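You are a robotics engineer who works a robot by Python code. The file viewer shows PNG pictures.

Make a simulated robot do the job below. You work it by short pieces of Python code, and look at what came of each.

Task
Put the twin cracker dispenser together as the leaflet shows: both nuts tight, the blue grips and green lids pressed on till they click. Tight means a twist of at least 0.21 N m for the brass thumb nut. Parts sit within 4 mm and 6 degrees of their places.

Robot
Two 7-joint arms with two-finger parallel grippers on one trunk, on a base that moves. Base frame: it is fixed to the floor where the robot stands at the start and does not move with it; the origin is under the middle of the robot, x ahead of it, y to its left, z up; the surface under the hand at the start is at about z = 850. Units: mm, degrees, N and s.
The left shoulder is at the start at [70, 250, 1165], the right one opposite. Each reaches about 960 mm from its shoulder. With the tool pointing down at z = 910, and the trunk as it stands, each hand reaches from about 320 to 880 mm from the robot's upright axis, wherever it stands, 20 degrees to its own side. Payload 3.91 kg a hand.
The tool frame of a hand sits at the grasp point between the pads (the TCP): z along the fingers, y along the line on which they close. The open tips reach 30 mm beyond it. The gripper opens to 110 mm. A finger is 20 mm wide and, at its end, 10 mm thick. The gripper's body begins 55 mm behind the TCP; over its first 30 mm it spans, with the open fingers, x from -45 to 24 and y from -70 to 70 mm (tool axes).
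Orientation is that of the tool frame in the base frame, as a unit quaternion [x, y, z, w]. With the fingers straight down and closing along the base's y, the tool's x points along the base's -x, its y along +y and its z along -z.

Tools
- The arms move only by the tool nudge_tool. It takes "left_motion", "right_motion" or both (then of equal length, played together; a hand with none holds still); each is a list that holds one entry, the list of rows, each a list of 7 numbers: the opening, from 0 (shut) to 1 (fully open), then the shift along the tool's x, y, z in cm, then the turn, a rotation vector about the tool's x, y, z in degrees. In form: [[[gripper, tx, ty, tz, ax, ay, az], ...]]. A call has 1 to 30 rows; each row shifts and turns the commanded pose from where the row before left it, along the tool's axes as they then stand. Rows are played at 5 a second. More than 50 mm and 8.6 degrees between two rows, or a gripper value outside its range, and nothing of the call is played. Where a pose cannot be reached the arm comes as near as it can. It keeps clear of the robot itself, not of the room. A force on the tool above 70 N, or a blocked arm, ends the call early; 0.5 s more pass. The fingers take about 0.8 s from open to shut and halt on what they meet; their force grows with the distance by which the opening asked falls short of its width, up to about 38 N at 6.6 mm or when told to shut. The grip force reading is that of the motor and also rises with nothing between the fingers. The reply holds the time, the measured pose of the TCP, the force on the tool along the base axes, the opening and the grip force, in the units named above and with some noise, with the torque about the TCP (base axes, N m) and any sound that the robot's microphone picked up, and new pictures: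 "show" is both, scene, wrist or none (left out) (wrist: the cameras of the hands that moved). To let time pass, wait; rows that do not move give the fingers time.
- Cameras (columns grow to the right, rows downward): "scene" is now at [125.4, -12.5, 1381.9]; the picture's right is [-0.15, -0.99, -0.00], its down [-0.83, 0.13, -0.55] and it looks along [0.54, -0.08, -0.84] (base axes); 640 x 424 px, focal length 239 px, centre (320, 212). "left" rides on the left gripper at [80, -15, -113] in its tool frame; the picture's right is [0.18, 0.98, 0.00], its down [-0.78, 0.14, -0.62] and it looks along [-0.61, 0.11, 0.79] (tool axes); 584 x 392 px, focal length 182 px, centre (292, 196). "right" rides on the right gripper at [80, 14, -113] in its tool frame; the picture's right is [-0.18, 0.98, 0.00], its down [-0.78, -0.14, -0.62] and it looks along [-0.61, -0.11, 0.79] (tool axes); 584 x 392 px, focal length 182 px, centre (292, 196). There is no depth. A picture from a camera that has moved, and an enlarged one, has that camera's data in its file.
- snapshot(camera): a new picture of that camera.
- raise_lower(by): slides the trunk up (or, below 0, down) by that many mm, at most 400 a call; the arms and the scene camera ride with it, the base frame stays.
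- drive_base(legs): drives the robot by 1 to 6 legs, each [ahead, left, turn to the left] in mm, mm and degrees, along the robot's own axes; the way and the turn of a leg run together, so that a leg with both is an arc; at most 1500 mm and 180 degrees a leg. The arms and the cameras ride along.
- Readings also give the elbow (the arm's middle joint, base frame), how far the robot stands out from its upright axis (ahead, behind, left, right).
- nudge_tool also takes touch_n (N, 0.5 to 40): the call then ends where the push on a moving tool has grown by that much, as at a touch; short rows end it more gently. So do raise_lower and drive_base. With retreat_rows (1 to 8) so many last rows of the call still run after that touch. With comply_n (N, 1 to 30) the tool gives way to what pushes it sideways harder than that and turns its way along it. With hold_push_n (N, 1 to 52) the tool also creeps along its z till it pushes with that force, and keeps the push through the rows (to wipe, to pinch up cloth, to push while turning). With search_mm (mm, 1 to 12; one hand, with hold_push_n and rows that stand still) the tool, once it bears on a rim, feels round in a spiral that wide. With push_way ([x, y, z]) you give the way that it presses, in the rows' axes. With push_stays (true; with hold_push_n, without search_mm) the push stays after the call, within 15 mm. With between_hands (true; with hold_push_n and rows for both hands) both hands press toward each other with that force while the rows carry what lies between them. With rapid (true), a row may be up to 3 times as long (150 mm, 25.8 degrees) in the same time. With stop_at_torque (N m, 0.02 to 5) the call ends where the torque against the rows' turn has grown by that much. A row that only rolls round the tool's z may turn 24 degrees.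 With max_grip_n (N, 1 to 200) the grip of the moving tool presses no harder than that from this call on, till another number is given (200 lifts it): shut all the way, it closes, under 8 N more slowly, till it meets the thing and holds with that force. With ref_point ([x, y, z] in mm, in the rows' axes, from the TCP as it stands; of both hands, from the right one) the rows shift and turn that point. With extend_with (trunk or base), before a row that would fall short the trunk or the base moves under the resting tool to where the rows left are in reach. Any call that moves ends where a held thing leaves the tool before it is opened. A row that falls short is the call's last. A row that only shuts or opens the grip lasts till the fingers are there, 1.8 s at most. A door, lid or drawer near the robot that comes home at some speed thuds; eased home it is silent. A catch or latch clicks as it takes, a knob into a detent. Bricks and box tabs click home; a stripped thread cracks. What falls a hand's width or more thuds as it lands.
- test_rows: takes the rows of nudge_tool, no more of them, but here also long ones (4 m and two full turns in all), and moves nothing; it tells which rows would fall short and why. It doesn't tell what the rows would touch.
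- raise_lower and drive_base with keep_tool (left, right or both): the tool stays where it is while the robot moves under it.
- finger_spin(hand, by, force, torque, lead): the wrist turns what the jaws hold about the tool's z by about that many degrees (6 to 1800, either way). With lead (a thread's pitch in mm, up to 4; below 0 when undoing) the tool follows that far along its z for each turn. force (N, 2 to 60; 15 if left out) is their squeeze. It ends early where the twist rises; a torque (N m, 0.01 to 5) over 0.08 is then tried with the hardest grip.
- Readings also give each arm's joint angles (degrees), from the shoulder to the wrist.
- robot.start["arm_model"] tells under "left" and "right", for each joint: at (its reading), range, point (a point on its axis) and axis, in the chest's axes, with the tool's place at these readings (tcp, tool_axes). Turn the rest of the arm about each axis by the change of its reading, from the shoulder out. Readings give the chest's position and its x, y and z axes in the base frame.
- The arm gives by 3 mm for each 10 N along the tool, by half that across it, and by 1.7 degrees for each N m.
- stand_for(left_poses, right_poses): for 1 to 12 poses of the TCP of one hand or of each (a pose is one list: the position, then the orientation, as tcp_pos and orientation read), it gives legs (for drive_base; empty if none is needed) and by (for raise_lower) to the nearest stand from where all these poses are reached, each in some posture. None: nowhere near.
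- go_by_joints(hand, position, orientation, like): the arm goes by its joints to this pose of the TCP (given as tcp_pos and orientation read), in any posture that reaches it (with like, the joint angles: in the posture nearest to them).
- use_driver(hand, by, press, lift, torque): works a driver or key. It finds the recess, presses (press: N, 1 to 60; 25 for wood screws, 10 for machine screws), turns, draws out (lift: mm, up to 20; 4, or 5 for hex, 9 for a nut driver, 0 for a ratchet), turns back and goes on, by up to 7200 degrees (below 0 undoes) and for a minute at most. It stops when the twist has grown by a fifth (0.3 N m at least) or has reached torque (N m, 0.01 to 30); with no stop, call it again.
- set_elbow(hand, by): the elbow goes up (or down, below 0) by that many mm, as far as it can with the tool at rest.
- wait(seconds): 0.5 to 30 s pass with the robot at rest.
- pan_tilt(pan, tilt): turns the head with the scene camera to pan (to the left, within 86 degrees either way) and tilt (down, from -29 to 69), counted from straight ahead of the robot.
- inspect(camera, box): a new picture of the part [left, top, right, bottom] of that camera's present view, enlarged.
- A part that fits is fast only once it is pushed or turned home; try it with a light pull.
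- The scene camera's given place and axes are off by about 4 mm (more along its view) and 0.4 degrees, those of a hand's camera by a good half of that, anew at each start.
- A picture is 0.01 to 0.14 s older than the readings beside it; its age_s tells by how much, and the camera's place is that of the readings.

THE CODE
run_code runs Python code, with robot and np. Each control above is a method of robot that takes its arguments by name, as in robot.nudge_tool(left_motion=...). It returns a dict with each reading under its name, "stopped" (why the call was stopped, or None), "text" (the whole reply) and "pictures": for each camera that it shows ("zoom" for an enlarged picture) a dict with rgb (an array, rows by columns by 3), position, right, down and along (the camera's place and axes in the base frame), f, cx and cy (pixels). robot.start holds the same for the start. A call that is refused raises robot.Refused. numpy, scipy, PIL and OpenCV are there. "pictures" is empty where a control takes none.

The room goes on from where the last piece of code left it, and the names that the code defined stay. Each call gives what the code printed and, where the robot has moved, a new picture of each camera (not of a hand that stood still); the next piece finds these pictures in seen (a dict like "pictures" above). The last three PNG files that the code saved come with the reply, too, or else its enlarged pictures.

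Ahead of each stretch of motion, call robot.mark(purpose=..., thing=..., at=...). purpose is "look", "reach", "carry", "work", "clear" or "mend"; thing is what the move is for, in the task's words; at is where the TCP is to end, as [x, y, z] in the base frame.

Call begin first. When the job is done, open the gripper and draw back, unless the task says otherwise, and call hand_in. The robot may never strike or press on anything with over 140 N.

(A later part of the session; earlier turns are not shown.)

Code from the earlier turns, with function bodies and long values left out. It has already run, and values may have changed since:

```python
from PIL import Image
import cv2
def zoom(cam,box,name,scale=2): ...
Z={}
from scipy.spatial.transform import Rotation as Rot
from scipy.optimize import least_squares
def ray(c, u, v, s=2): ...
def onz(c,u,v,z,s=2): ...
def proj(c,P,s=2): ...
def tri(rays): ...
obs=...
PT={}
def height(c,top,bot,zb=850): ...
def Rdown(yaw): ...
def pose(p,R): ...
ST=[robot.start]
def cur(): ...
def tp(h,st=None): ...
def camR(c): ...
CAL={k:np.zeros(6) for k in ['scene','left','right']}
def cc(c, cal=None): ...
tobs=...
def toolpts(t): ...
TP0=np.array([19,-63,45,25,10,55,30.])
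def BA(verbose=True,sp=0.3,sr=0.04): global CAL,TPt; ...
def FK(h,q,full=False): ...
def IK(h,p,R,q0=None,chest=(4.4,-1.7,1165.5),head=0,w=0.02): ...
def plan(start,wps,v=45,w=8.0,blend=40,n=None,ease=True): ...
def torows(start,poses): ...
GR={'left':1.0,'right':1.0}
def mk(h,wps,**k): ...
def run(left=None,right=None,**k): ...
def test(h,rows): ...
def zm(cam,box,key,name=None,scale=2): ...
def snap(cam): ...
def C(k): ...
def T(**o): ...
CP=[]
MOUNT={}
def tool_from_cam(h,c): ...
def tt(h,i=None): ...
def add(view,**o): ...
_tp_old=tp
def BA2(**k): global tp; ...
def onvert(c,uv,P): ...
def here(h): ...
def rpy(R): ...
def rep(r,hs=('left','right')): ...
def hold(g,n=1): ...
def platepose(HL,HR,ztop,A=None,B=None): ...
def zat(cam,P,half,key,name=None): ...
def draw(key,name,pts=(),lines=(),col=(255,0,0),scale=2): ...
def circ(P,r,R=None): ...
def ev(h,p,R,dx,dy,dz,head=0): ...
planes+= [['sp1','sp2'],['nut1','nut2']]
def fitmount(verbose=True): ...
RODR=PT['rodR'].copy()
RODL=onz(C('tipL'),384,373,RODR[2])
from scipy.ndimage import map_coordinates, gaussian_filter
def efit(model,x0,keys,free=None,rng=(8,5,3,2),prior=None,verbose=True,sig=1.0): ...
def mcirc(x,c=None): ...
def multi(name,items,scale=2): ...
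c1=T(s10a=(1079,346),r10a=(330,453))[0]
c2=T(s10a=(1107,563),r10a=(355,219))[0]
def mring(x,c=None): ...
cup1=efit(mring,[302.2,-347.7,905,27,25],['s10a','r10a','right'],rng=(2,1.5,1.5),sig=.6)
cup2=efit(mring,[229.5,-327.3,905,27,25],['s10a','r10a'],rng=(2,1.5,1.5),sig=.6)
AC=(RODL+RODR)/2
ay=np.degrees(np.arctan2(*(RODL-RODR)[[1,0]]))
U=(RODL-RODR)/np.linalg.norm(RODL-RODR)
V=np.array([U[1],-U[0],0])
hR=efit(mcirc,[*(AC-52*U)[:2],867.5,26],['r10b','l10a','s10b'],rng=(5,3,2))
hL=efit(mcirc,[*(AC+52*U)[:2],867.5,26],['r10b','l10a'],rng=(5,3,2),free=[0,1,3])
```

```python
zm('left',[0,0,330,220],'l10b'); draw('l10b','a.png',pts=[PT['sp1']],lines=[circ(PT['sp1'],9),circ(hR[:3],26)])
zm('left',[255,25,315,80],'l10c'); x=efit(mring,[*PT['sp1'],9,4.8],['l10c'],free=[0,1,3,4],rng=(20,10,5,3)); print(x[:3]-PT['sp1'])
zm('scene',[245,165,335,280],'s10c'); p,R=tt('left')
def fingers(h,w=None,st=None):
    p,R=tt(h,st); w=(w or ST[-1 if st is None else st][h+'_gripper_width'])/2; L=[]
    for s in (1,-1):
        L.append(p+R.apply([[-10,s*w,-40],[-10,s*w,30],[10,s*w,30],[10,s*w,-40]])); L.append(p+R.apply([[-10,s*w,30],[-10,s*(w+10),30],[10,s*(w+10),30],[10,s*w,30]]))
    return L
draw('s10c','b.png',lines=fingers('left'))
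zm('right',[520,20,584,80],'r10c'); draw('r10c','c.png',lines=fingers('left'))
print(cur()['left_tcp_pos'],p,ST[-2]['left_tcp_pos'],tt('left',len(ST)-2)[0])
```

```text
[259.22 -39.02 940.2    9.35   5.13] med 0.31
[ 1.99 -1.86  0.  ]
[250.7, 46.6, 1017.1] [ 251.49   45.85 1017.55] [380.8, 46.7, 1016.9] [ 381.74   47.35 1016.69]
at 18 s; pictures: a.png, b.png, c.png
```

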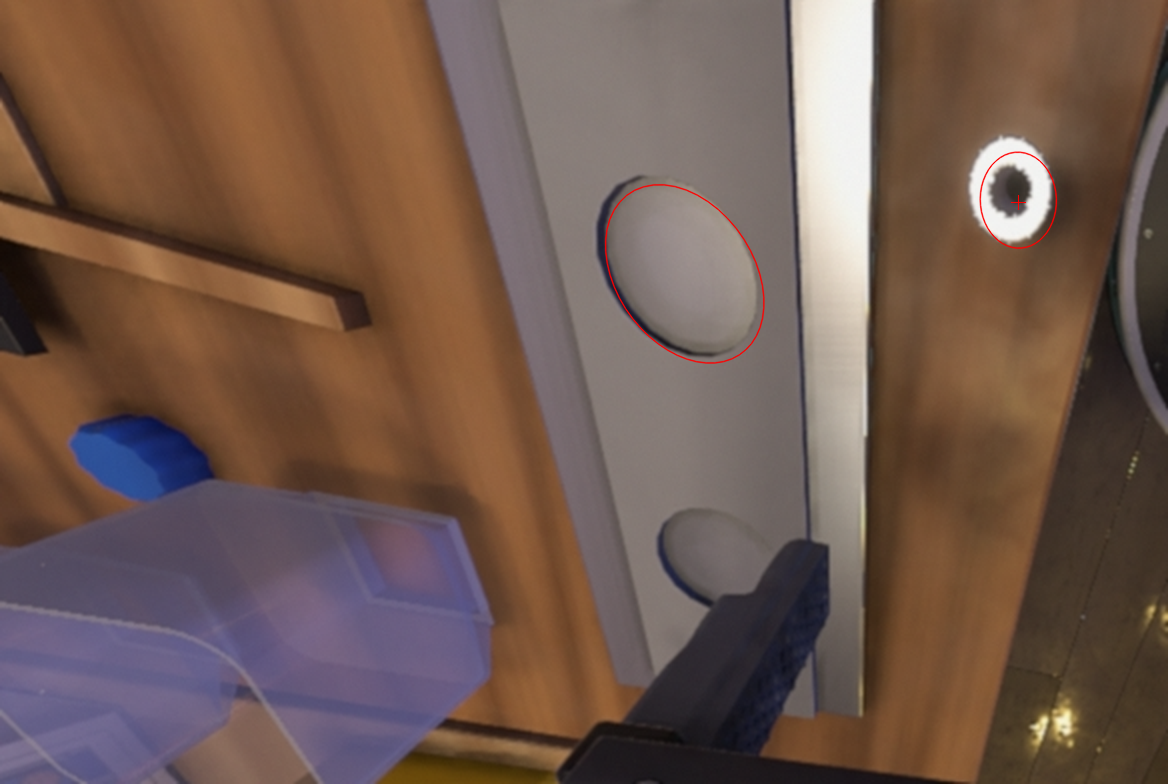

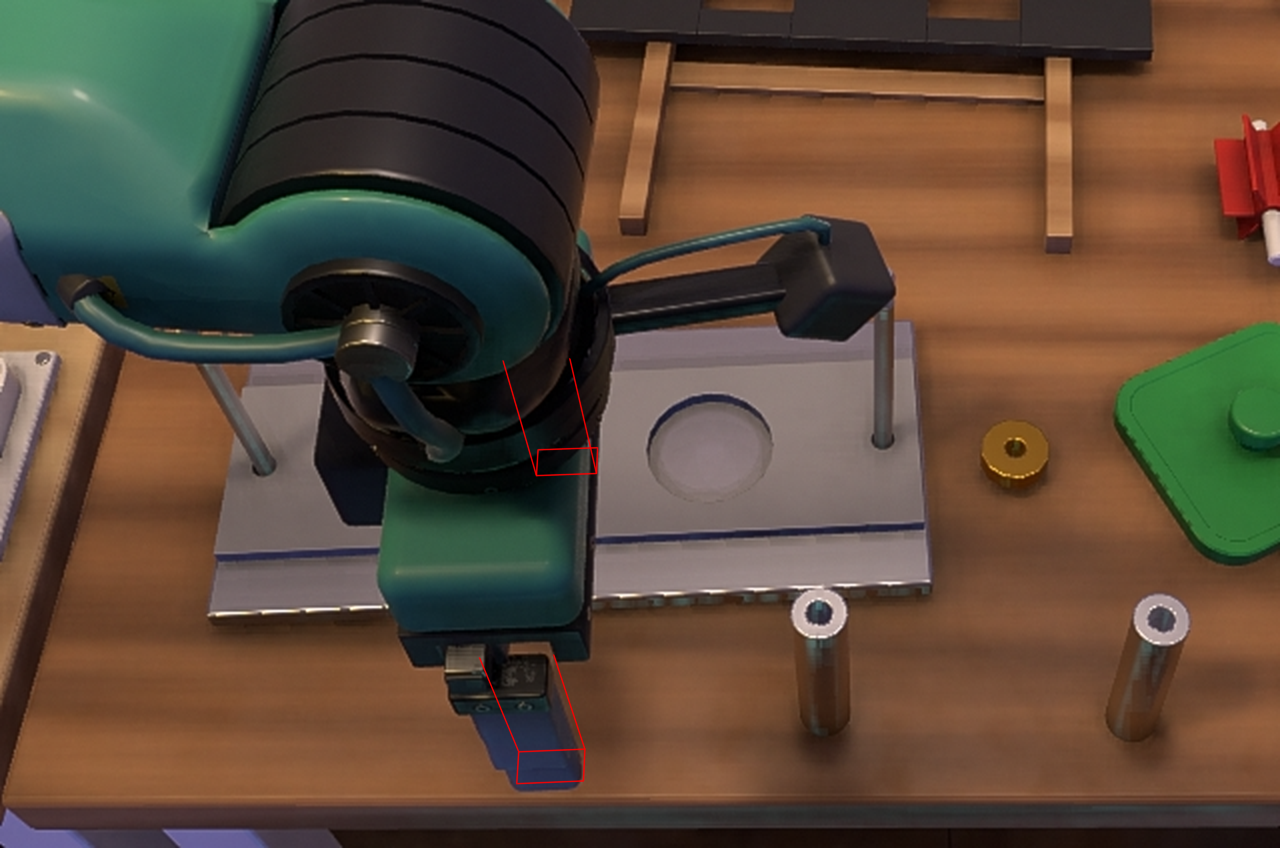

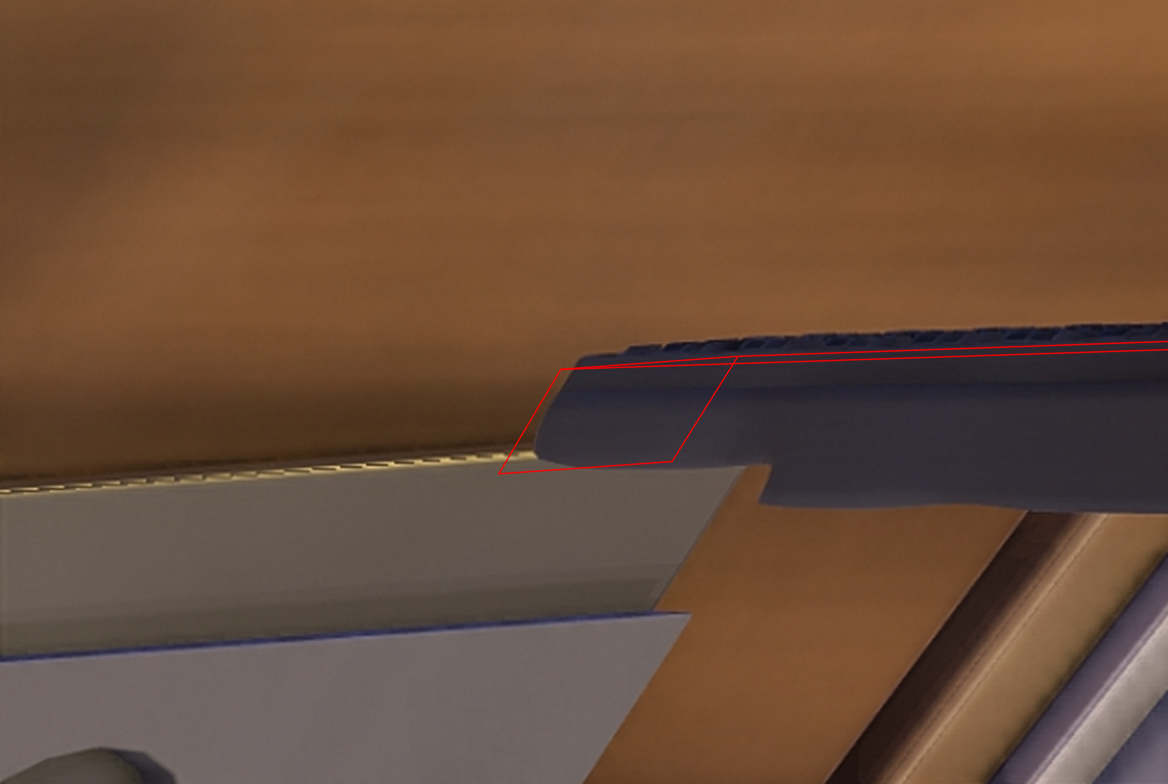

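```python
FS=[('s1a','left',[(562,499),(611,501)]),('s3a','left',[(580,440),(623,441)]),('k1','left',[(589,458),(634,456)]),('s10c','left',[(483,709),(526,706)]),('fR','right',[(262,258),(293,291)])]
for k,h,uvs in FS:
    st=Z[k]['st']; p,R=tt(h,st); w=ST[st][h+'_gripper_width']/2; out=[]
    for uv in uvs:
        o,d=ray(C(k),*uv); o=R.inv().apply(o-p); d=R.inv().apply(d); q=o+d*(-49-o[2])/d[2]; out.append(q-[0,w,0])
    pr=tp(h,ST[st])[0]
    print(k,st,np.mean(out,0),np.linalg.norm(out[0]-out[1]).round(2),'dir',d,'reading-cam in tool',R.inv().apply(pr-p))
```

```text
s1a 1 [  1.06  16.26 -49.  ] 11.43 dir [-0.02 -0.67  0.74] reading-cam in tool [ 1.37 -0.76 -0.54]
s3a 3 [ -0.17  17.5  -49.  ] 10.91 dir [-0.   -0.62  0.78] reading-cam in tool [-0.24  0.66 -0.48]
k1 7 [  0.02  16.9  -49.  ] 10.86 dir [-0.16 -0.39  0.91] reading-cam in tool [-0.54 -0.53 -0.25]
s10c 10 [ -0.64  18.37 -49.  ] 11.14 dir [-0.16 -0.38  0.91] reading-cam in tool [-0.65  0.88  0.46]
fR 0 [  0.66  16.83 -49.  ] 11.15 dir [-0.67 -0.6   0.44] reading-cam in tool [-0.89  0.05  1.08]
at 18 s; pictures: none, as the robot has not moved
```

```python
DS={}; DS0={}; VAR={'left':0.3,'right':0.3}
def tt_raw(h,i=None):
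    i=len(ST)-1 if i is None else i
    for hh,j,c in CP:
        if hh==h and j==i: return tool_from_cam(h,c)
    assert i==len(ST)-1
    c=dict(snap(h),rgb=None); CP.append((h,i,c)); return tool_from_cam(h,c)
def tt(h,i=None):
    i=len(ST)-1 if i is None else i
    p,R=tt_raw(h,i)
    if (i,h) not in DS: DS[(i,h)]=DS0[(i,h)]=(_tp_old(h,ST[i])[0]-p)/2
    return p+DS[(i,h)],R
for h,i,c in CP: tt(h,i)
def cc(c,cal=None):
    x=(cal or CAL)[c['cam']]; R=camR(c)
    M=(R*Rot.from_rotvec(x[3:],degrees=True)).as_matrix()
    if c['cam']!='scene' and c.get('st')==len(ST)-1: tt(c['cam'])
    d=dict(c); d['position']=np.array(c['position'])+R.apply(x[:3])+DS.get((c.get('st'),c['cam']),0); d['right'],d['down'],d['along']=M.T
    return d
def run(left=None,right=None,quiet=False,**k):
    a={}; pred={}
    for h,rows in (('left',left),('right',right)):
        p,R=tt(h); dist=0
        if rows is not None:
            a[h+'_motion']=[rows]
            for w in rows:
                s=np.array(w[1:4])*10; p=p+R.apply(s); R=R*Rot.from_rotvec(w[4:],degrees=True); dist+=np.linalg.norm(s)+2*np.linalg.norm(w[4:])
        pred[h]=(p,R,dist)
    r=robot.nudge_tool(**a,**k); ST.append(r); i=len(ST)-1
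    if left is not None: GR['left']=left[-1][0]
    if right is not None: GR['right']=right[-1][0]
    free=r['stopped'] is None and not any(x in k for x in ('comply_n','hold_push_n','ref_point','extend_with'))
    for h in ('left','right'):
        m,R=tt(h); pp,Rp,dist=pred[h]; F=np.linalg.norm(np.array(r[h+'_wrist_force'])-np.array(ST[-2][h+'_wrist_force']))
        if (free or h+'_motion' not in a) and np.linalg.norm(m-pp)<4:
            v=VAR[h]+(0.25+min(1.0,0.004*dist))**2+(0.25*max(0,F-1.5))**2; K=v/(v+0.3)
            e=pp+K*(m-pp); VAR[h]=(1-K)*v; DS[(i,h)]=DS0[(i,h)]=DS[(i,h)]+e-m
        else: VAR[h]=0.3
        if h+'_motion' in a: print(h,'meas-pred',m-pp,'rot',(R*Rp.inv()).as_rotvec(degrees=True))
    rep(r,[h for h in ('left','right') if h+'_motion' in a]); return r
def other(r):
    ST.append(r); VAR['left']=VAR['right']=0.3; rep(r); return r
def BA(verbose=True):
    global CAL,TPt
    names=[k for k in obs if len(obs[k])>1]
    P0=np.array([tri([ray(cc(Z[v]),*uv) for v,uv in obs[k].items()])[0] for k in names])
    keys=sorted({(Z[v]['st'],Z[v]['cam']) for k in names for v in obs[k]}|{(Z[v]['st'],h) for v,h,_,_ in tobs}|{(Z[v]['st'],Z[v]['cam']) for v,h,_,_ in tobs})
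    ki={k:i for i,k in enumerate(keys)}
    views={v for k in names for v in obs[k]}|{t[0] for t in tobs}
    base={v:(np.array(Z[v]['position'],float),camR(Z[v]).as_matrix()) for v in views}
    tps={(Z[v]['st'],h):tt_raw(h,Z[v]['st']) for v,h,_,_ in tobs}; tps={k:(p,R.as_matrix()) for k,(p,R) in tps.items()}
    D0=np.array([np.concatenate([DS0.get(k,np.zeros(3)),np.zeros(3)]) for k in keys]); SD=np.array([[.4]*3+[.02]*3 if k[1]=='scene' else [.55]*3+[.03]*3 for k in keys])
    T0=np.concatenate([TP0,[5.5,17,-49]]); nt=10; o=18+nt
    x0=np.concatenate([CAL['scene'],CAL['left'],CAL['right'],T0,D0.ravel(),P0.ravel()])
    def res(x,det=False):
        cal={'scene':x[:6],'left':x[6:12],'right':x[12:18]}; t=toolpts(x[18:25]); D=x[o:o+6*len(keys)].reshape(-1,6); P=x[o+6*len(keys):].reshape(-1,3)
        calR={k:Rot.from_rotvec(v[3:],degrees=True).as_matrix() for k,v in cal.items()}
        DR=Rot.from_rotvec(D[:,3:],degrees=True).as_matrix(); Cc={}
        for v in views:
            z=Z[v]; p,R=base[v]; i=ki[(z['st'],z['cam'])]
            Cc[v]=(p+R@cal[z['cam']][:3]+D[i,:3],DR[i]@R@calR[z['cam']])
        out=[];lab=[]
        def pr(v,X,uv):
            p,R=Cc[v]; q=(X-p)@R; z=Z[v]
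            return np.array([q[0]/q[2]*z['f']+z['cx'],q[1]/q[2]*z['f']+z['cy']])*2-uv
        for k,X in zip(names,P):
            for v,uv in obs[k].items(): out.append(pr(v,X,uv)/1.0); lab.append((k,v))
        for v,h,n,uv in tobs:
            k=(Z[v]['st'],h); p,R=tps[k]; i=ki[k]
            X=np.array(t[n]) if n[0]!='c' else np.array([x[25]*(1 if n[1]=='+' else -1),x[26]+ST[k[0]][h+'_gripper_width']/2,x[27]])
            out.append(pr(v,p+D[i,:3]+DR[i]@R@X,uv)/(2.5 if n[0]=='f' else 1.3)); lab.append((n,v))
        if det: return out,lab,cal,P,D
        out+= [x[:3]/4,x[3:6]/.4,x[6:9]/2.5,x[9:12]/.25,x[12:15]/2.5,x[15:18]/.25,(x[18:28]-T0)/np.array([10,10,10,10,.7,.7,.7,2,5,5]),((D-D0)/SD).ravel()]
        for pl in planes:
            zz=np.array([P[names.index(k),2] for k in pl if k in names])
            if len(zz)>1: out.append((zz-zz.mean())/0.2)
        return np.concatenate(out)
    s=least_squares(res,x0,loss='soft_l1',f_scale=2,max_nfev=30)
    out,lab,cal,P,D=res(s.x,True)
    CAL={k:v.copy() for k,v in cal.items()}; TPt=s.x[18:28]
    for k,X in zip(names,P): PT[k]=X
    for k,d in zip(keys,D): DS[k]=d[:3].copy()
    sd=np.sqrt(np.diag(np.linalg.inv(s.jac.T@s.jac)))
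    if verbose:
        for i,k in enumerate(['scene','left','right']): print(k,CAL[k],'sd',sd[6*i:6*i+6])
        print('tool',TPt,'rms',np.sqrt(np.mean(np.square(out))))
        print('big',[(l,o.round(1)) for l,o in zip(lab,out) if np.linalg.norm(o)>2.5])
        print('D',{k:(d-d0)[:3].round(1).tolist() for k,d,d0 in zip(keys,D,D0)})
Z['k1_7']=Z['k1']
for k,h,uvs in FS:
    k='k1_7' if k=='k1' else k
    tobs+=[(k,h,'c-',uvs[0]),(k,h,'c+',uvs[1])]
add('l10b',sp1=(1011,190),rackL=(349,331)); add('s10c',rackL=(619,217),sp1=(819,613),nut1=(1015,447))
add('k1_7',rodR=(1122,142),rodL=(51,186),sp1=(1028,665))
BA()
for k in ['rodR','rodL','sp1','sp2','nut1','nut2','lid1','base_fr','base_nr','b_lh','b_rh']: print(k,PT[k])
```

```text
scene [-0.76  1.71  5.62  0.4   0.06  0.75] sd [0.53 0.77 0.88 0.07 0.05 0.05]
left [ 4.   -1.44 -3.41  0.13 -0.12 -0.13] sd [0.14 0.47 0.63 0.07 0.06 0.05]
right [ 3.7   0.46  3.16  0.26 -0.16 -0.02] sd [0.12 0.46 0.63 0.07 0.05 0.05]
tool [ 23.27 -64.09  45.78  25.11   9.25  55.83  29.81   5.56  16.17 -48.38] rms 0.6801820732302004
big [(('bi_n', 'L1'), array([-0.1, -4.2]))]
D {(0, 'left'): [-0.2, -0.1, -0.4], (0, 'right'): [0.1, 0.5, 0.4], (0, 'scene'): [-0.1, 0.1, -0.0], (1, 'left'): [0.2, -0.5, -0.4], (1, 'scene'): [-0.0, 0.0, -0.1], (3, 'left'): [-0.1, 0.1, -0.1], (3, 'scene'): [0.0, -0.0, 0.0], (7, 'left'): [0.1, -0.4, -0.0], (7, 'scene'): [0.1, -0.0, 0.0], (10, 'left'): [-0.5, 0.3, 0.0], (10, 'right'): [0.3, 0.0, 0.5], (10, 'scene'): [-0.0, -0.1, 0.1]}
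rodR [365.83 -78.96 984.58]
rodL [389.61 170.43 994.67]
sp1 [258.17 -37.45 939.83]
sp2 [ 235.9  -153.91  939.71]
nut1 [ 353.68 -133.01  864.82]
nut2 [ 241.95 -261.77  864.81]
lid1 [ 346.03 -234.46  876.47]
base_fr [ 426.92 -102.16  860.57]
base_nr [300.3  -87.34 860.62]
b_lh [655.77  10.62 870.39]
b_rh [ 598.63 -239.03  870.38]
at 18 s; pictures: none, as the robot has not moved
```

```python
del obs['rodL']['k1_7']
RODR=PT['rodR'].copy(); RODL=onz(C('tipL'),384,373,RODR[2]); AC=(RODL+RODR)/2
ay=np.degrees(np.arctan2(*(RODL-RODR)[[1,0]])); U=(RODL-RODR)/np.linalg.norm(RODL-RODR); V=np.array([U[1],-U[0],0]); print(RODL,AC,ay)
cup1=efit(mring,cup1,['s10a','r10a','right'],rng=(2,1.5,1.5),sig=.6); cup2=efit(mring,cup2,['s10a','r10a'],rng=(2,1.5,1.5),sig=.6)
hR=efit(mcirc,[*(AC-56*U)[:2],867,26],['r10b','s10b'],rng=(3,2),free=[0,1,3]); hL=efit(mcirc,[*(AC+56*U)[:2],867,26],['r10b'],rng=(3,2),free=[0,1,3])
print((hR[:3]-AC)@U,(hR[:3]-AC)@V,(hL[:3]-AC)@U,(hL[:3]-AC)@V)
def P3(p,z): return np.array([p[0],p[1],z],float)
def both(wl,wr,kl={},kr={},**k):
    n=max(len(mk('left',wl,**kl)),len(mk('right',wr,**kr)))
    return mk('left',wl,n=n,**kl),mk('right',wr,n=n,**kr)
def mark(purpose,thing,at): robot.mark(purpose=purpose,thing=thing,at=[float(x) for x in at])
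L,Rr=both([(P3(PT['sp1'],990),Rdown(83),.36)],[(P3(cup1,1030),Rdown(-55),.66),(P3(cup1,960),Rdown(-60),.66)])
print(robot.test_rows(left_motion=[L],right_motion=[Rr])['text'])
mark('reach','yellow cup and steel spacer',P3(cup1,912))
r=run(left=L,right=Rr)
```

```text
[396.56 175.22 984.58] [381.19  48.13 984.58] 83.10630286187445
[ 303.54 -348.12  904.06   26.88   25.12] med 0.25
[ 230.57 -327.13  904.09   26.78   25.17] med 0.24
[373.89  -7.11 867.    26.33] med 0.26
[387.4  105.54 867.    26.14] med 0.09
-55.716888469500034 -0.6178758854504519 57.74458889984686 -0.7287181953399375
every row is in reach
left meas-pred [0.44 1.97 0.95] rot [-0.03  0.26  0.18]
right meas-pred [ 0.6  -0.31  0.95] rot [ 0.02 -0.04 -0.16]
t 21.6 stopped: None
left [258.48 -36.08 990.66] rpy [ 0.25  0.06 83.18] F [-0.7, 0.0, -0.2] T [0.01, 0.05, -0.04] w 39.0 gf 0.0 
   q [78.8, 14.3, -97.1, 116.9, -104.1, 86.1, 7.1] elb [324.6, 327.4, 1213.7]
right [ 304.06 -348.39  960.82] rpy [  0.04  -0.   -60.16] F [0.1, -0.4, 1.0] T [0.02, 0.0, -0.01] w 73.2 gf 0.0 
   q [55.0, 71.6, -73.7, 124.1, -108.8, 82.0, -67.7] elb [61.3, -623.0, 1210.8]
at 22 s; pictures: scene, right, left
```

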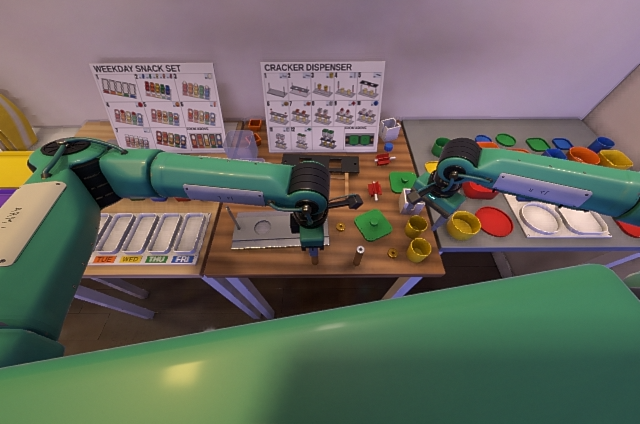

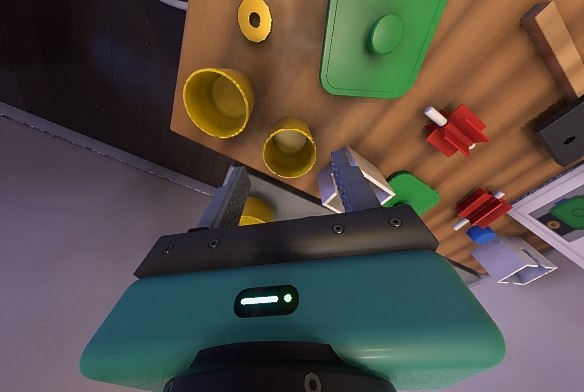

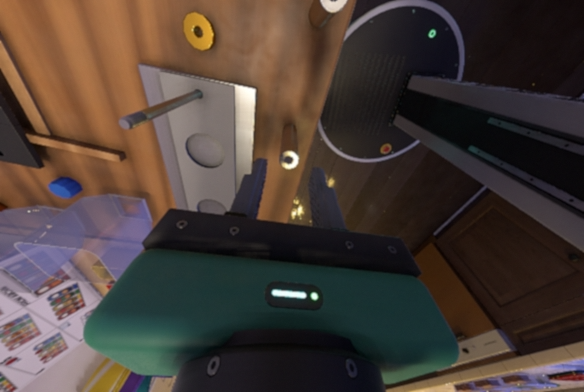

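```python
zm('right',[170,0,400,190],'r11'); zm('left',[110,5,350,190],'l11')
x=efit(mring,cup1,['r11'],free=[0,1],rng=(5,3,2)); print('cup1 by hand cam',x[:3]-cup1[:3], 'rel',x[:2]-tt('right')[0][:2])
x2=efit(mring,cup2,['r11'],free=[0,1],rng=(5,3,2)); print('cup2',x2[:3]-cup2[:3])
y=efit(mring,[*PT['sp1'],9.2,5],['l11'],free=[0,1],rng=(5,3,2)); print('sp1',y[:3]-PT['sp1'],'rel',y[:2]-tt('left')[0][:2])
n1=efit(mring,[*PT['nut1'],13,4],['l11'],free=[0,1,3,4],rng=(4,3,2)); print(n1[:3]-PT['nut1'])
n2=efit(mring,[*PT['nut2'],13,4],['r11'],free=[0,1,3,4],rng=(5,3,2)); print(n2[:3]-PT['nut2'])
multi('a.png',[('r11',mring(x)),('r11',mring(x2)),('l11',mring(y)),('l11',mring(n1)),('r11',mring(n2)),('l11',[circ(RODR,3)])])
```

```text
[ 304.5  -347.89  904.06   26.88   25.12] med 0.24
cup1 by hand cam [0.96 0.23 0.  ] rel [0.44 0.49]
[ 231.74 -326.87  904.09   26.78   25.17] med 0.22
cup2 [1.17 0.26 0.  ]
[258.26 -37.74 939.83   9.2    5.  ] med 0.45
sp1 [ 0.09 -0.29  0.  ] rel [-0.22 -1.66]
[ 353.38 -133.31  864.82   13.65    4.51] med 0.22
[-0.3 -0.3  0. ]
[ 243.61 -261.6   864.81   13.51    4.73] med 0.25
[1.66 0.17 0.  ]
at 22 s; pictures: a.png
```

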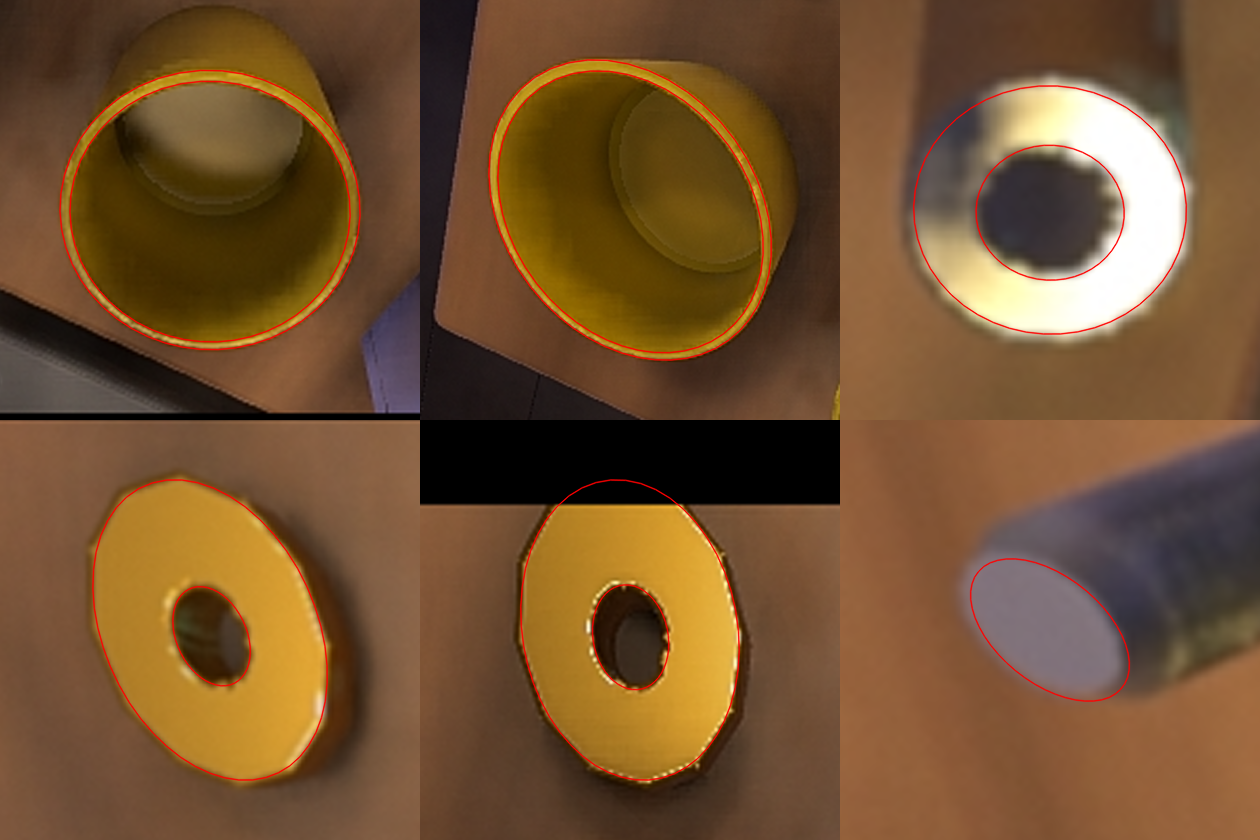

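```python
L,Rr=both([(P3(y,940),Rdown(83),.36)],[(P3(x,912),Rdown(-60),.66)],{'v':20},{'v':20})
r=run(left=L+hold(.36)+hold(0),right=Rr+hold(.66)+hold(0),max_grip_n=20)
```

```text
left meas-pred [-0.31  0.36 -1.04] rot [-0.05 -0.1  -0.3 ]
right meas-pred [-1.8   0.55  0.2 ] rot [ 0.14  0.03 -0.13]
t 24.0 stopped: None
left [258.08 -37.53 939.4 ] rpy [-0.1   0.04 82.7 ] F [-0.4, 1.0, 1.1] T [0.05, 0.01, -0.02] w 18.0 gf 18.8 
   q [75.0, 13.7, -101.0, 114.1, -109.6, 83.0, 5.9] elb [321.4, 326.1, 1182.2]
right [ 303.41 -347.56  912.12] rpy [  0.04   0.14 -60.13] F [1.4, -1.2, 0.7] T [-0.02, 0.0, -0.02] w 52.4 gf 17.7 
   q [53.0, 69.9, -78.5, 121.1, -113.2, 76.5, -67.5] elb [65.4, -616.7, 1193.5]
at 24 s; pictures: scene, right, left
```

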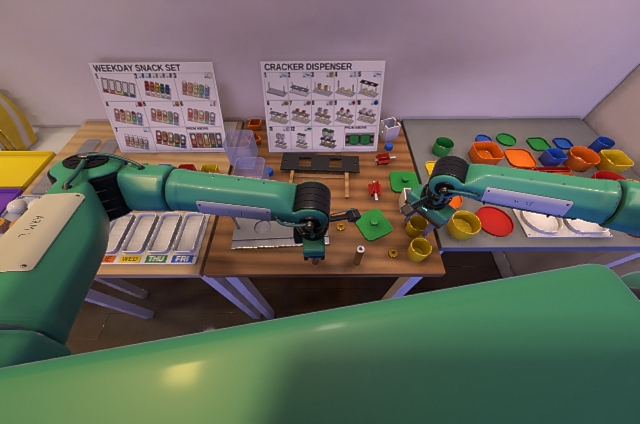

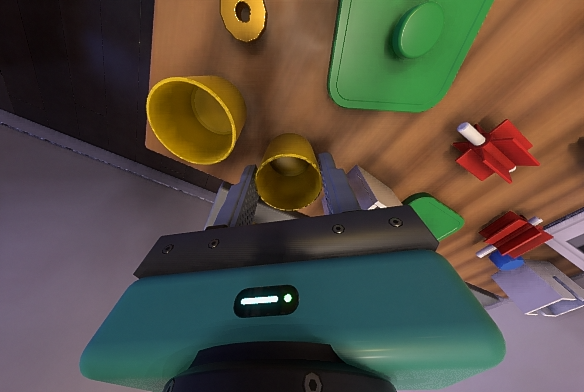

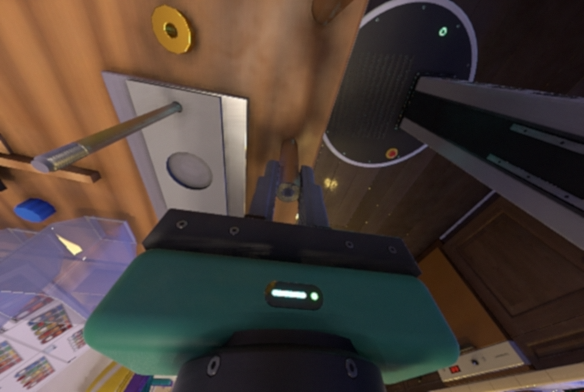

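```python
def pad(a,b,front=0):
    b=hold(b[0][0],front)+b
    n=max(len(a),len(b)); return a+hold(a[-1][0],n-len(a)), b+hold(b[-1][0],n-len(b))
pl,Rl=tt('left'); pr,Rr_=tt('right')
zm('right',[220,110,360,225],'r12'); x=efit(mring,[*pr[:2],904.1,26.88,25.12],['r12'],free=[0,1],rng=(8,5,3,2)); CUP=Rr_.inv().apply(x[:3]-pr); print(CUP)
L=mk('left',[(P3(pl,1080),Rl,0),(np.array([370,330,1100.]),Rdown(83),0)],v=48,blend=70)
Rt=Rdown(-80); tg=P3(hL,876+53.5)-Rt.apply(CUP); print(tg)
Rr=mk('right',[(P3(pr,1075),Rr_,0),(P3(tg,1075),Rt,0),(tg,Rt,0)],v=42,blend=70)
L,Rr=pad(L,Rr,0)
print(len(L),robot.test_rows(left_motion=[L],right_motion=[Rr])['text'])
def trace(h,rows):
    p,R=tt(h); o=[]
    for w in rows: p=p+R.apply(np.array(w[1:4])*10); R=R*Rot.from_rotvec(w[4:],degrees=True); o.append(p)
    return np.array(o)
print(np.hstack([trace('left',L),trace('right',Rr)]).round(0))
```

```text
[ 304.57 -349.59  904.1    26.88   25.12] med 0.45
[-2.35 -0.01  8.02]
[387.   107.86 937.52]
19 every row is in reach
[[ 258.  -38.  963.  303. -348.  932.]
 [ 258.  -38. 1010.  303. -348.  973.]
 [ 261.  -27. 1055.  303. -347. 1013.]
 [ 273.   10. 1081.  306. -336. 1051.]
 [ 286.   55. 1085.  312. -303. 1072.]
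 [ 300.  100. 1087.  319. -263. 1075.]
 [ 314.  145. 1090.  326. -224. 1075.]
 [ 327.  190. 1092.  333. -184. 1075.]
 [ 341.  235. 1095.  341. -144. 1075.]
 [ 355.  280. 1097.  348. -104. 1075.]
 [ 365.  314. 1099.  355.  -65. 1075.]
 [ 370.  330. 1100.  363.  -25. 1075.]
 [ 370.  330. 1100.  370.   15. 1075.]
 [ 370.  330. 1100.  377.   54. 1074.]
 [ 370.  330. 1100.  384.   90. 1058.]
 [ 370.  330. 1100.  387.  107. 1022.]
 [ 370.  330. 1100.  387.  108.  982.]
 [ 370.  330. 1100.  387.  108.  952.]
 [ 370.  330. 1100.  387.  108.  938.]]
at 24 s; pictures: scene, 174_zoom.png
```

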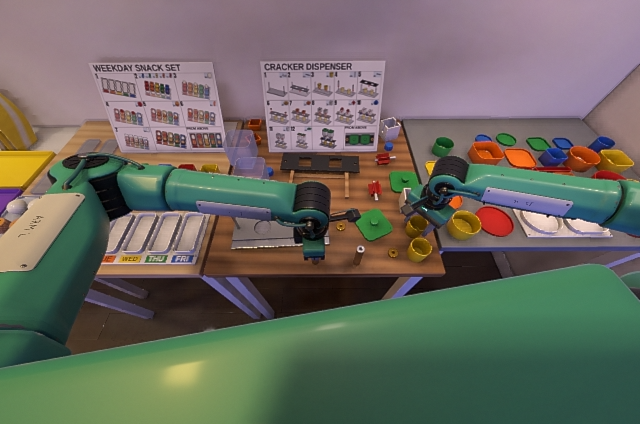

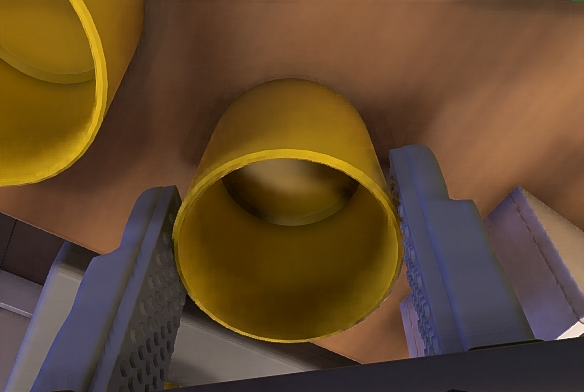

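```python
L=mk('left',[(P3(pl,1080),Rl,0),(np.array([370,360,1100.]),Rdown(83),0)],v=48,blend=70)
tg=P3(hL,876+53.5)-Rt.apply([-1,0,8])
Rr=mk('right',[(P3(pr,1070),Rr_,0),(P3(tg,1070),Rt,0),(tg,Rt,0)],v=42,blend=60)
L,Rr=pad(L,Rr,0)
mark('carry','yellow cup into the left round hole',P3(hL,922))
r=run(left=L,right=Rr)
zm('right',[220,100,360,225],'r13'); zat('scene',P3(hL,890),30,'s13')
p,R=tt('right')
def mcup(x,c=None):
    Rc=Rot.from_rotvec([x[3],x[4],0],degrees=True); t=np.array(x[:3])
    return [circ(t,26.88,Rc),circ(t,25.12,Rc)]
x=efit(mcup,[*(p+R.apply([-1,0,8])),0,0],['r13'],free=[0,1],rng=(4,3,2),sig=.7); print(R.inv().apply(x[:3]-p))
B=x[:3]-[0,0,53.5]
multi('a.png',[(k,mcup(x)+[(circ(B,24.5),(0,0,255)),(circ(hL[:3],26.2),(0,255,0))]) for k in ['r13','s13']])
```

```text
left meas-pred [-3.8  -2.63 -0.27] rot [-0.03 -0.1   0.19]
right meas-pred [-3.97  0.78 -1.96] rot [-0.25 -0.05  0.28]
t 28.9 stopped: None
left [ 366.2   357.37 1099.73] rpy [-0.1   0.02 83.19] F [0.5, 1.0, -1.1] T [-0.01, 0.03, -0.01] w 18.0 gf 18.9 
   q [87.0, 69.5, -85.9, 117.4, -90.6, 91.5, -48.8] elb [98.1, 616.4, 1280.0]
right [383.25 107.31 935.54] rpy [  0.01  -0.26 -79.72] F [0.2, -1.0, -0.6] T [0.02, -0.01, 0.04] w 52.5 gf 17.8 
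   q [70.6, 3.9, -90.9, 86.6, -109.6, 86.9, -17.0] elb [316.9, -255.2, 1157.8]
[384.18 105.94 927.54   0.     0.  ] med 0.0
[-1.47  0.66  8.  ]
at 29 s; pictures: scene, right, left, a.png
```

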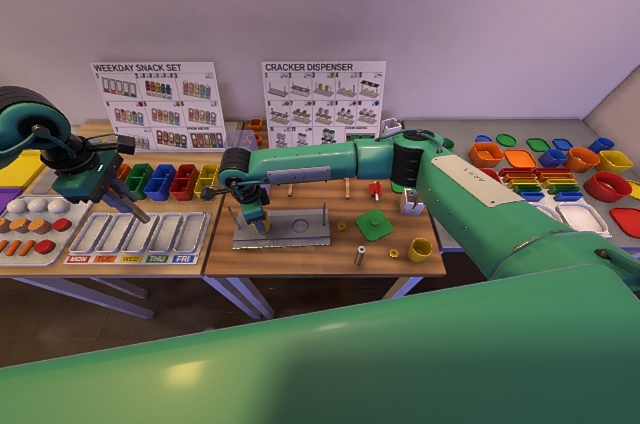

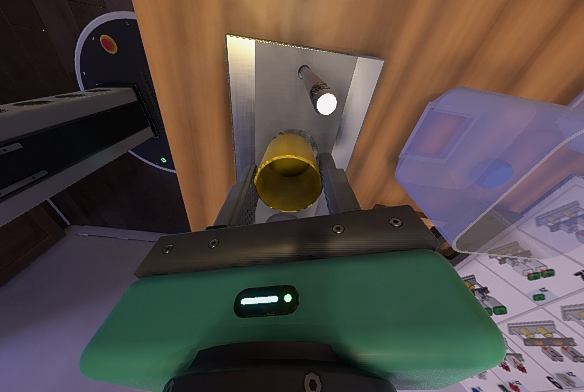

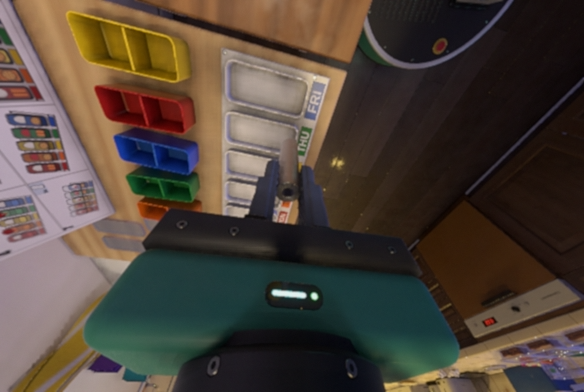

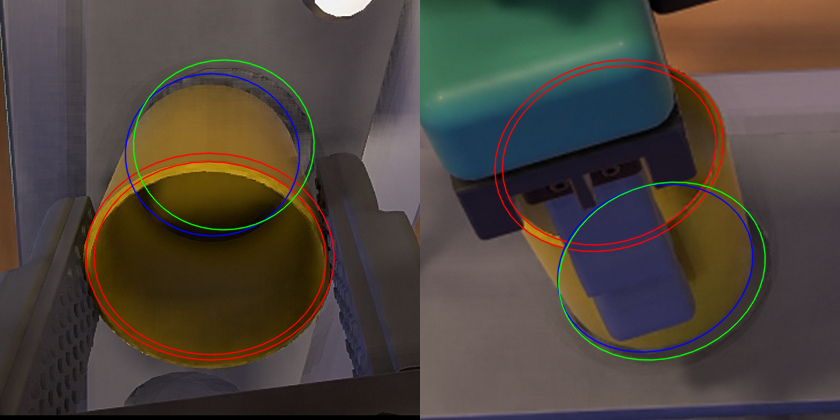

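```python
for s in ST[-3:]: print(s['chest position'],s['chest axes'],s['robot x, y, heading'])
zm('right',[215,20,395,230],'r13b'); draw('r13b','a.png',pts=[RODL],lines=[(circ(hL[:3],26.2),(0,255,0))]+fingers('right'))
zat('scene',P3(hL,890),40,'s13'); draw('s13','b.png',pts=[RODL],lines=fingers('right'))
```

```text
[-125.8, -2.4, 1288.8] [[1.0, -0.0013, -0.0033], [0.0013, 1.0, 0.0015], [0.0033, -0.0015, 1.0]] [-130.8, -1.8, -0.2]
[-126.2, -3.0, 1287.9] [[1.0, -0.0013, -0.0032], [0.0013, 1.0, 0.0014], [0.0032, -0.0014, 1.0]] [-130.8, -1.8, -0.2]
[-126.3, 2.3, 1289.1] [[1.0, -0.0013, -0.0038], [0.0013, 1.0, -0.0016], [0.0038, 0.0016, 1.0]] [-130.8, -1.8, -0.2]
at 29 s; pictures: a.png, b.png
```

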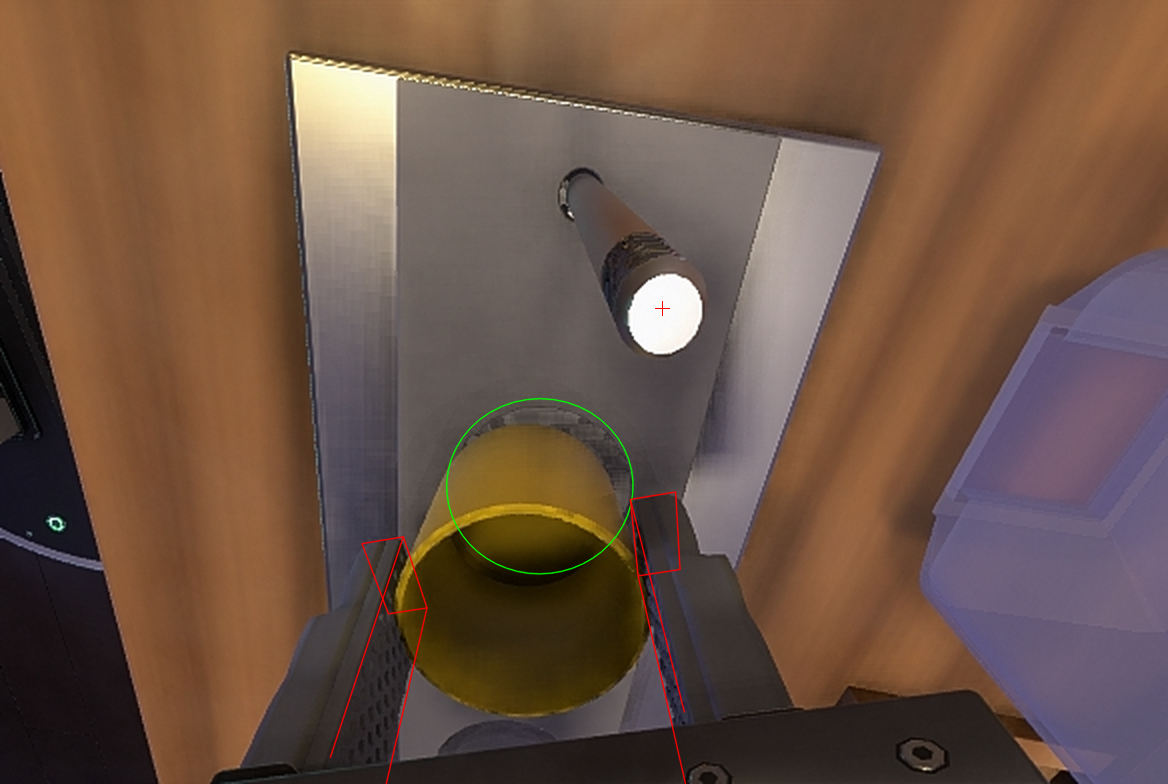

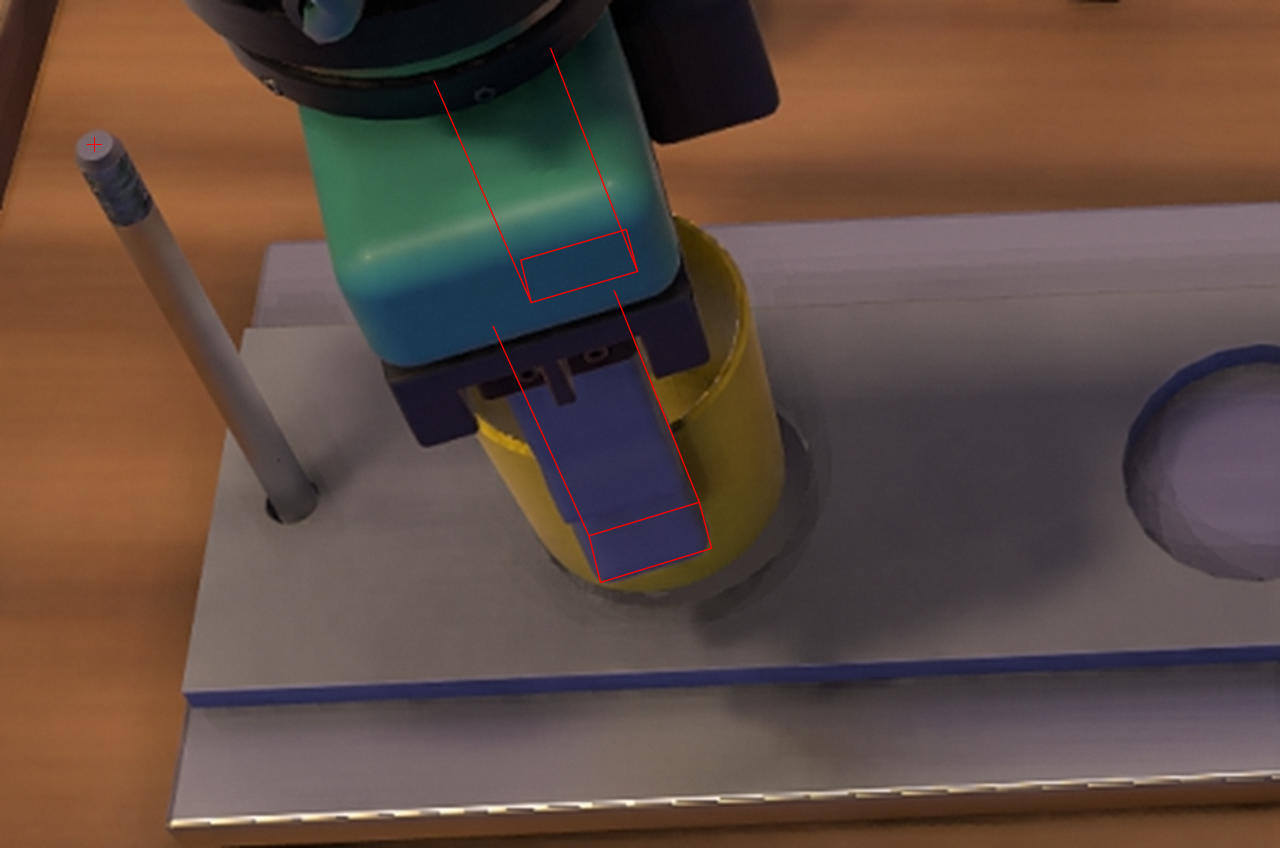

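```python
def pfit(model,x0,marks,free=None,prior=None):
    """marks: list of (key,curve index,(u,v))"""
    x=np.array(x0,float); free=list(range(len(x))) if free is None else free; cams={k:C(k) for k,_,_ in marks}
    def f(y):
        xx=x.copy(); xx[free]=y; Ls=model(xx); o=[]
        for k,i,uv in marks:
            q=proj(cams[k],np.array(Ls[i]),2).reshape(-1,2)
            if len(q)==1: o+=list(q[0]-uv); continue
            a=q[:-1];d=q[1:]-a; t=np.clip(((uv-a)*d).sum(1)/(d*d).sum(1),0,1); e=uv-(a+d*t[:,None]); j=(e*e).sum(1).argmin()
            o.append((d[j,0]*e[j,1]-d[j,1]*e[j,0])/np.linalg.norm(d[j]))
        if prior is not None: o+=list((xx-np.array(x0))/np.array(prior))
        return np.array(o)
    s=least_squares(f,x[free]); x[free]=s.x; print(x,'res',s.fun.round(1)); return x
def mcup(x,c=None):
    Rc=Rot.from_rotvec([x[3],x[4],0],degrees=True); t=np.array(x[:3])
    return [circ(t,26.88,Rc),circ(t,25.12,Rc),circ(t+Rc.apply([0,0,-53.5]),x[5],Rc)]
x=pfit(mcup,[384,103,927.5,0,0,24.3],[('r13b',0,(520,503)),('r13b',0,(395,607)),('r13b',0,(528,716)),('r13b',0,(650,620)),('r13b',0,(430,680)),('r13b',0,(430,535)),('r13b',2,(523,426)),('s13',2,(640,590)),('s13',2,(783,490)),('s13',0,(750,310)),('s13',0,(680,213)),('s13',0,(480,425))],prior=[9,9,2,9,9,.4])
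B=x[:3]+Rot.from_rotvec([x[3],x[4],0],degrees=True).apply([0,0,-53.5]); print('bottom',B,'rim in tool',R.inv().apply(x[:3]-p))
h=pfit(mcirc,hL,[('r13b',0,(540,405)),('r13b',0,(480,428)),('r13b',0,(600,428)),('r13b',0,(628,470)),('s13',0,(818,480)),('s13',0,(790,420)),('s13',0,(660,601)),('s13',0,(770,565))],free=[0,1,3])
print((h[:3]-AC)@U,(h[:3]-AC)@V)
zm('scene',[255,200,335,253],'s13b'); hR=efit(mcirc,hR,['s13b'],free=[0,1,3],rng=(3,2)); print((hR[:3]-AC)@U,(hR[:3]-AC)@V)
multi('a.png',[(k,mcup(x)+[(circ(h[:3],h[3]),(0,255,0))]) for k in ['r13b','s13']])
```

```text
[383.76 104.93 928.96  -0.49   0.18  23.43] res [-0.2  0.   0.1 -1.4 -1.4  0.6 -1.3  0.9 -0.8 -0.5  0.9 -0.8 -0.   0.2  0.7 -0.1  0.  -2.2]
bottom [383.59 104.47 875.46] rim in tool [-2.4   0.07  6.58]
[387.23 103.44 867.    26.04] res [ 2.6 -0.1  0.6  0.3  5.5 -6.1 -4.6  2.5]
55.631680637545294 -0.6428979494483815
[373.82  -7.26 867.    26.11] med 0.24
-55.874378537680016 -0.6718112514706751
at 29 s; pictures: a.png
```

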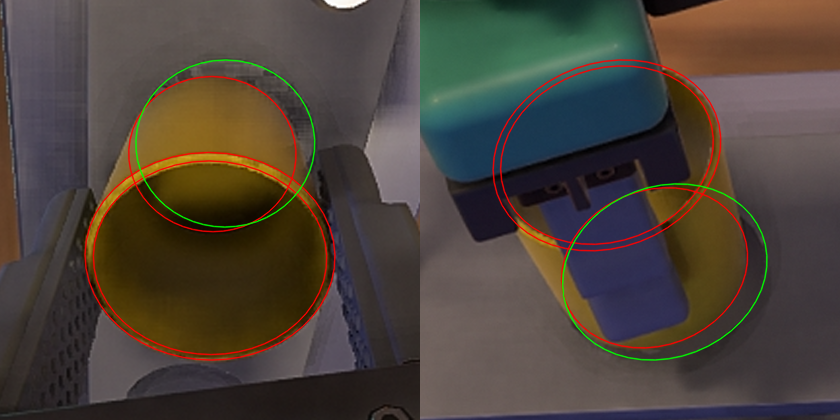

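```python
hL=np.array([*(AC+55.8*U-0.65*V)[:2],867,26.1]); d=P3(hL,0)-P3(B,0); print(d)
p,R=tt('right')
r=run(right=mk('right',[(p+d-[0,0,5],R,0),(p+d-[0,0,17],R,0)],v=4,blend=2,ease=False),touch_n=4)
```

```text
[ 3.65 -0.87  0.  ]
right meas-pred [-0.06  0.23  3.57] rot [ 0.11  0.03 -0.04]
t 30.7 stopped: stopped in row 5 (right hand): the force on the tool changed by as much as was asked; the commanded pose now lies on the row's line, as far along as the tool got
right [386.84 106.67 922.11] rpy [  0.    -0.15 -79.77] F [0.0, 0.7, 0.4] T [-0.03, 0.02, 0.02] w 52.5 gf 17.6 
   q [69.7, 3.8, -91.6, 85.1, -110.3, 85.7, -18.0] elb [316.8, -253.4, 1152.2]
at 31 s; pictures: scene, right
```

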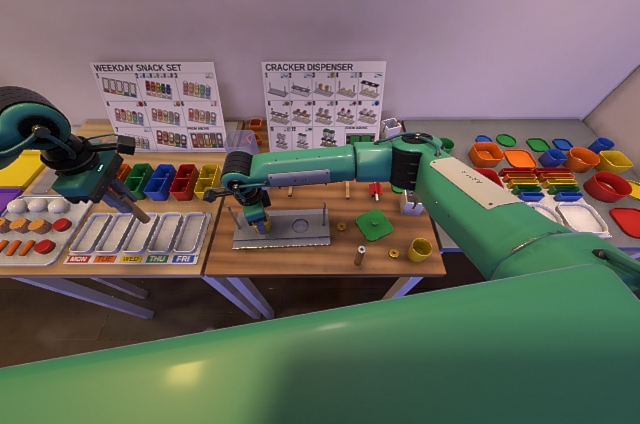

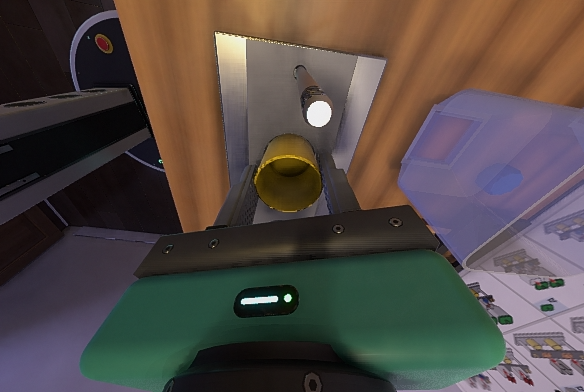

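```python
p,R=tt('right')
GR['right']=.66
rows=hold(.66)+mk('right',[(P3(p,1045),R,.66),(np.array([300,-200,1045.]),Rdown(-70),.66),(P3(cup2,1000),Rdown(-60),.66),(P3(cup2,955),Rdown(-60),.66)],v=45,blend=[55,60,40,0])
test('right',rows)
mark('clear','yellow cup',P3(p,1045))
r=run(right=rows[:4])
mark('reach','second yellow cup',P3(cup2,912))
```

```text
right 16 rows: every row is in reach
right meas-pred [-1.11  0.07 -0.54] rot [-0.15 -0.09  0.1 ]
t 32.4 stopped: None
right [ 382.41   93.9  1030.41] rpy [  0.06  -0.31 -79.67] F [-1.0, -0.2, 0.8] T [0.01, -0.01, 0.03] w 72.7 gf 0.0 
   q [77.4, 6.3, -85.5, 92.9, -102.7, 93.8, -14.7] elb [329.7, -274.2, 1203.8]
at 32 s; pictures: scene, right
```

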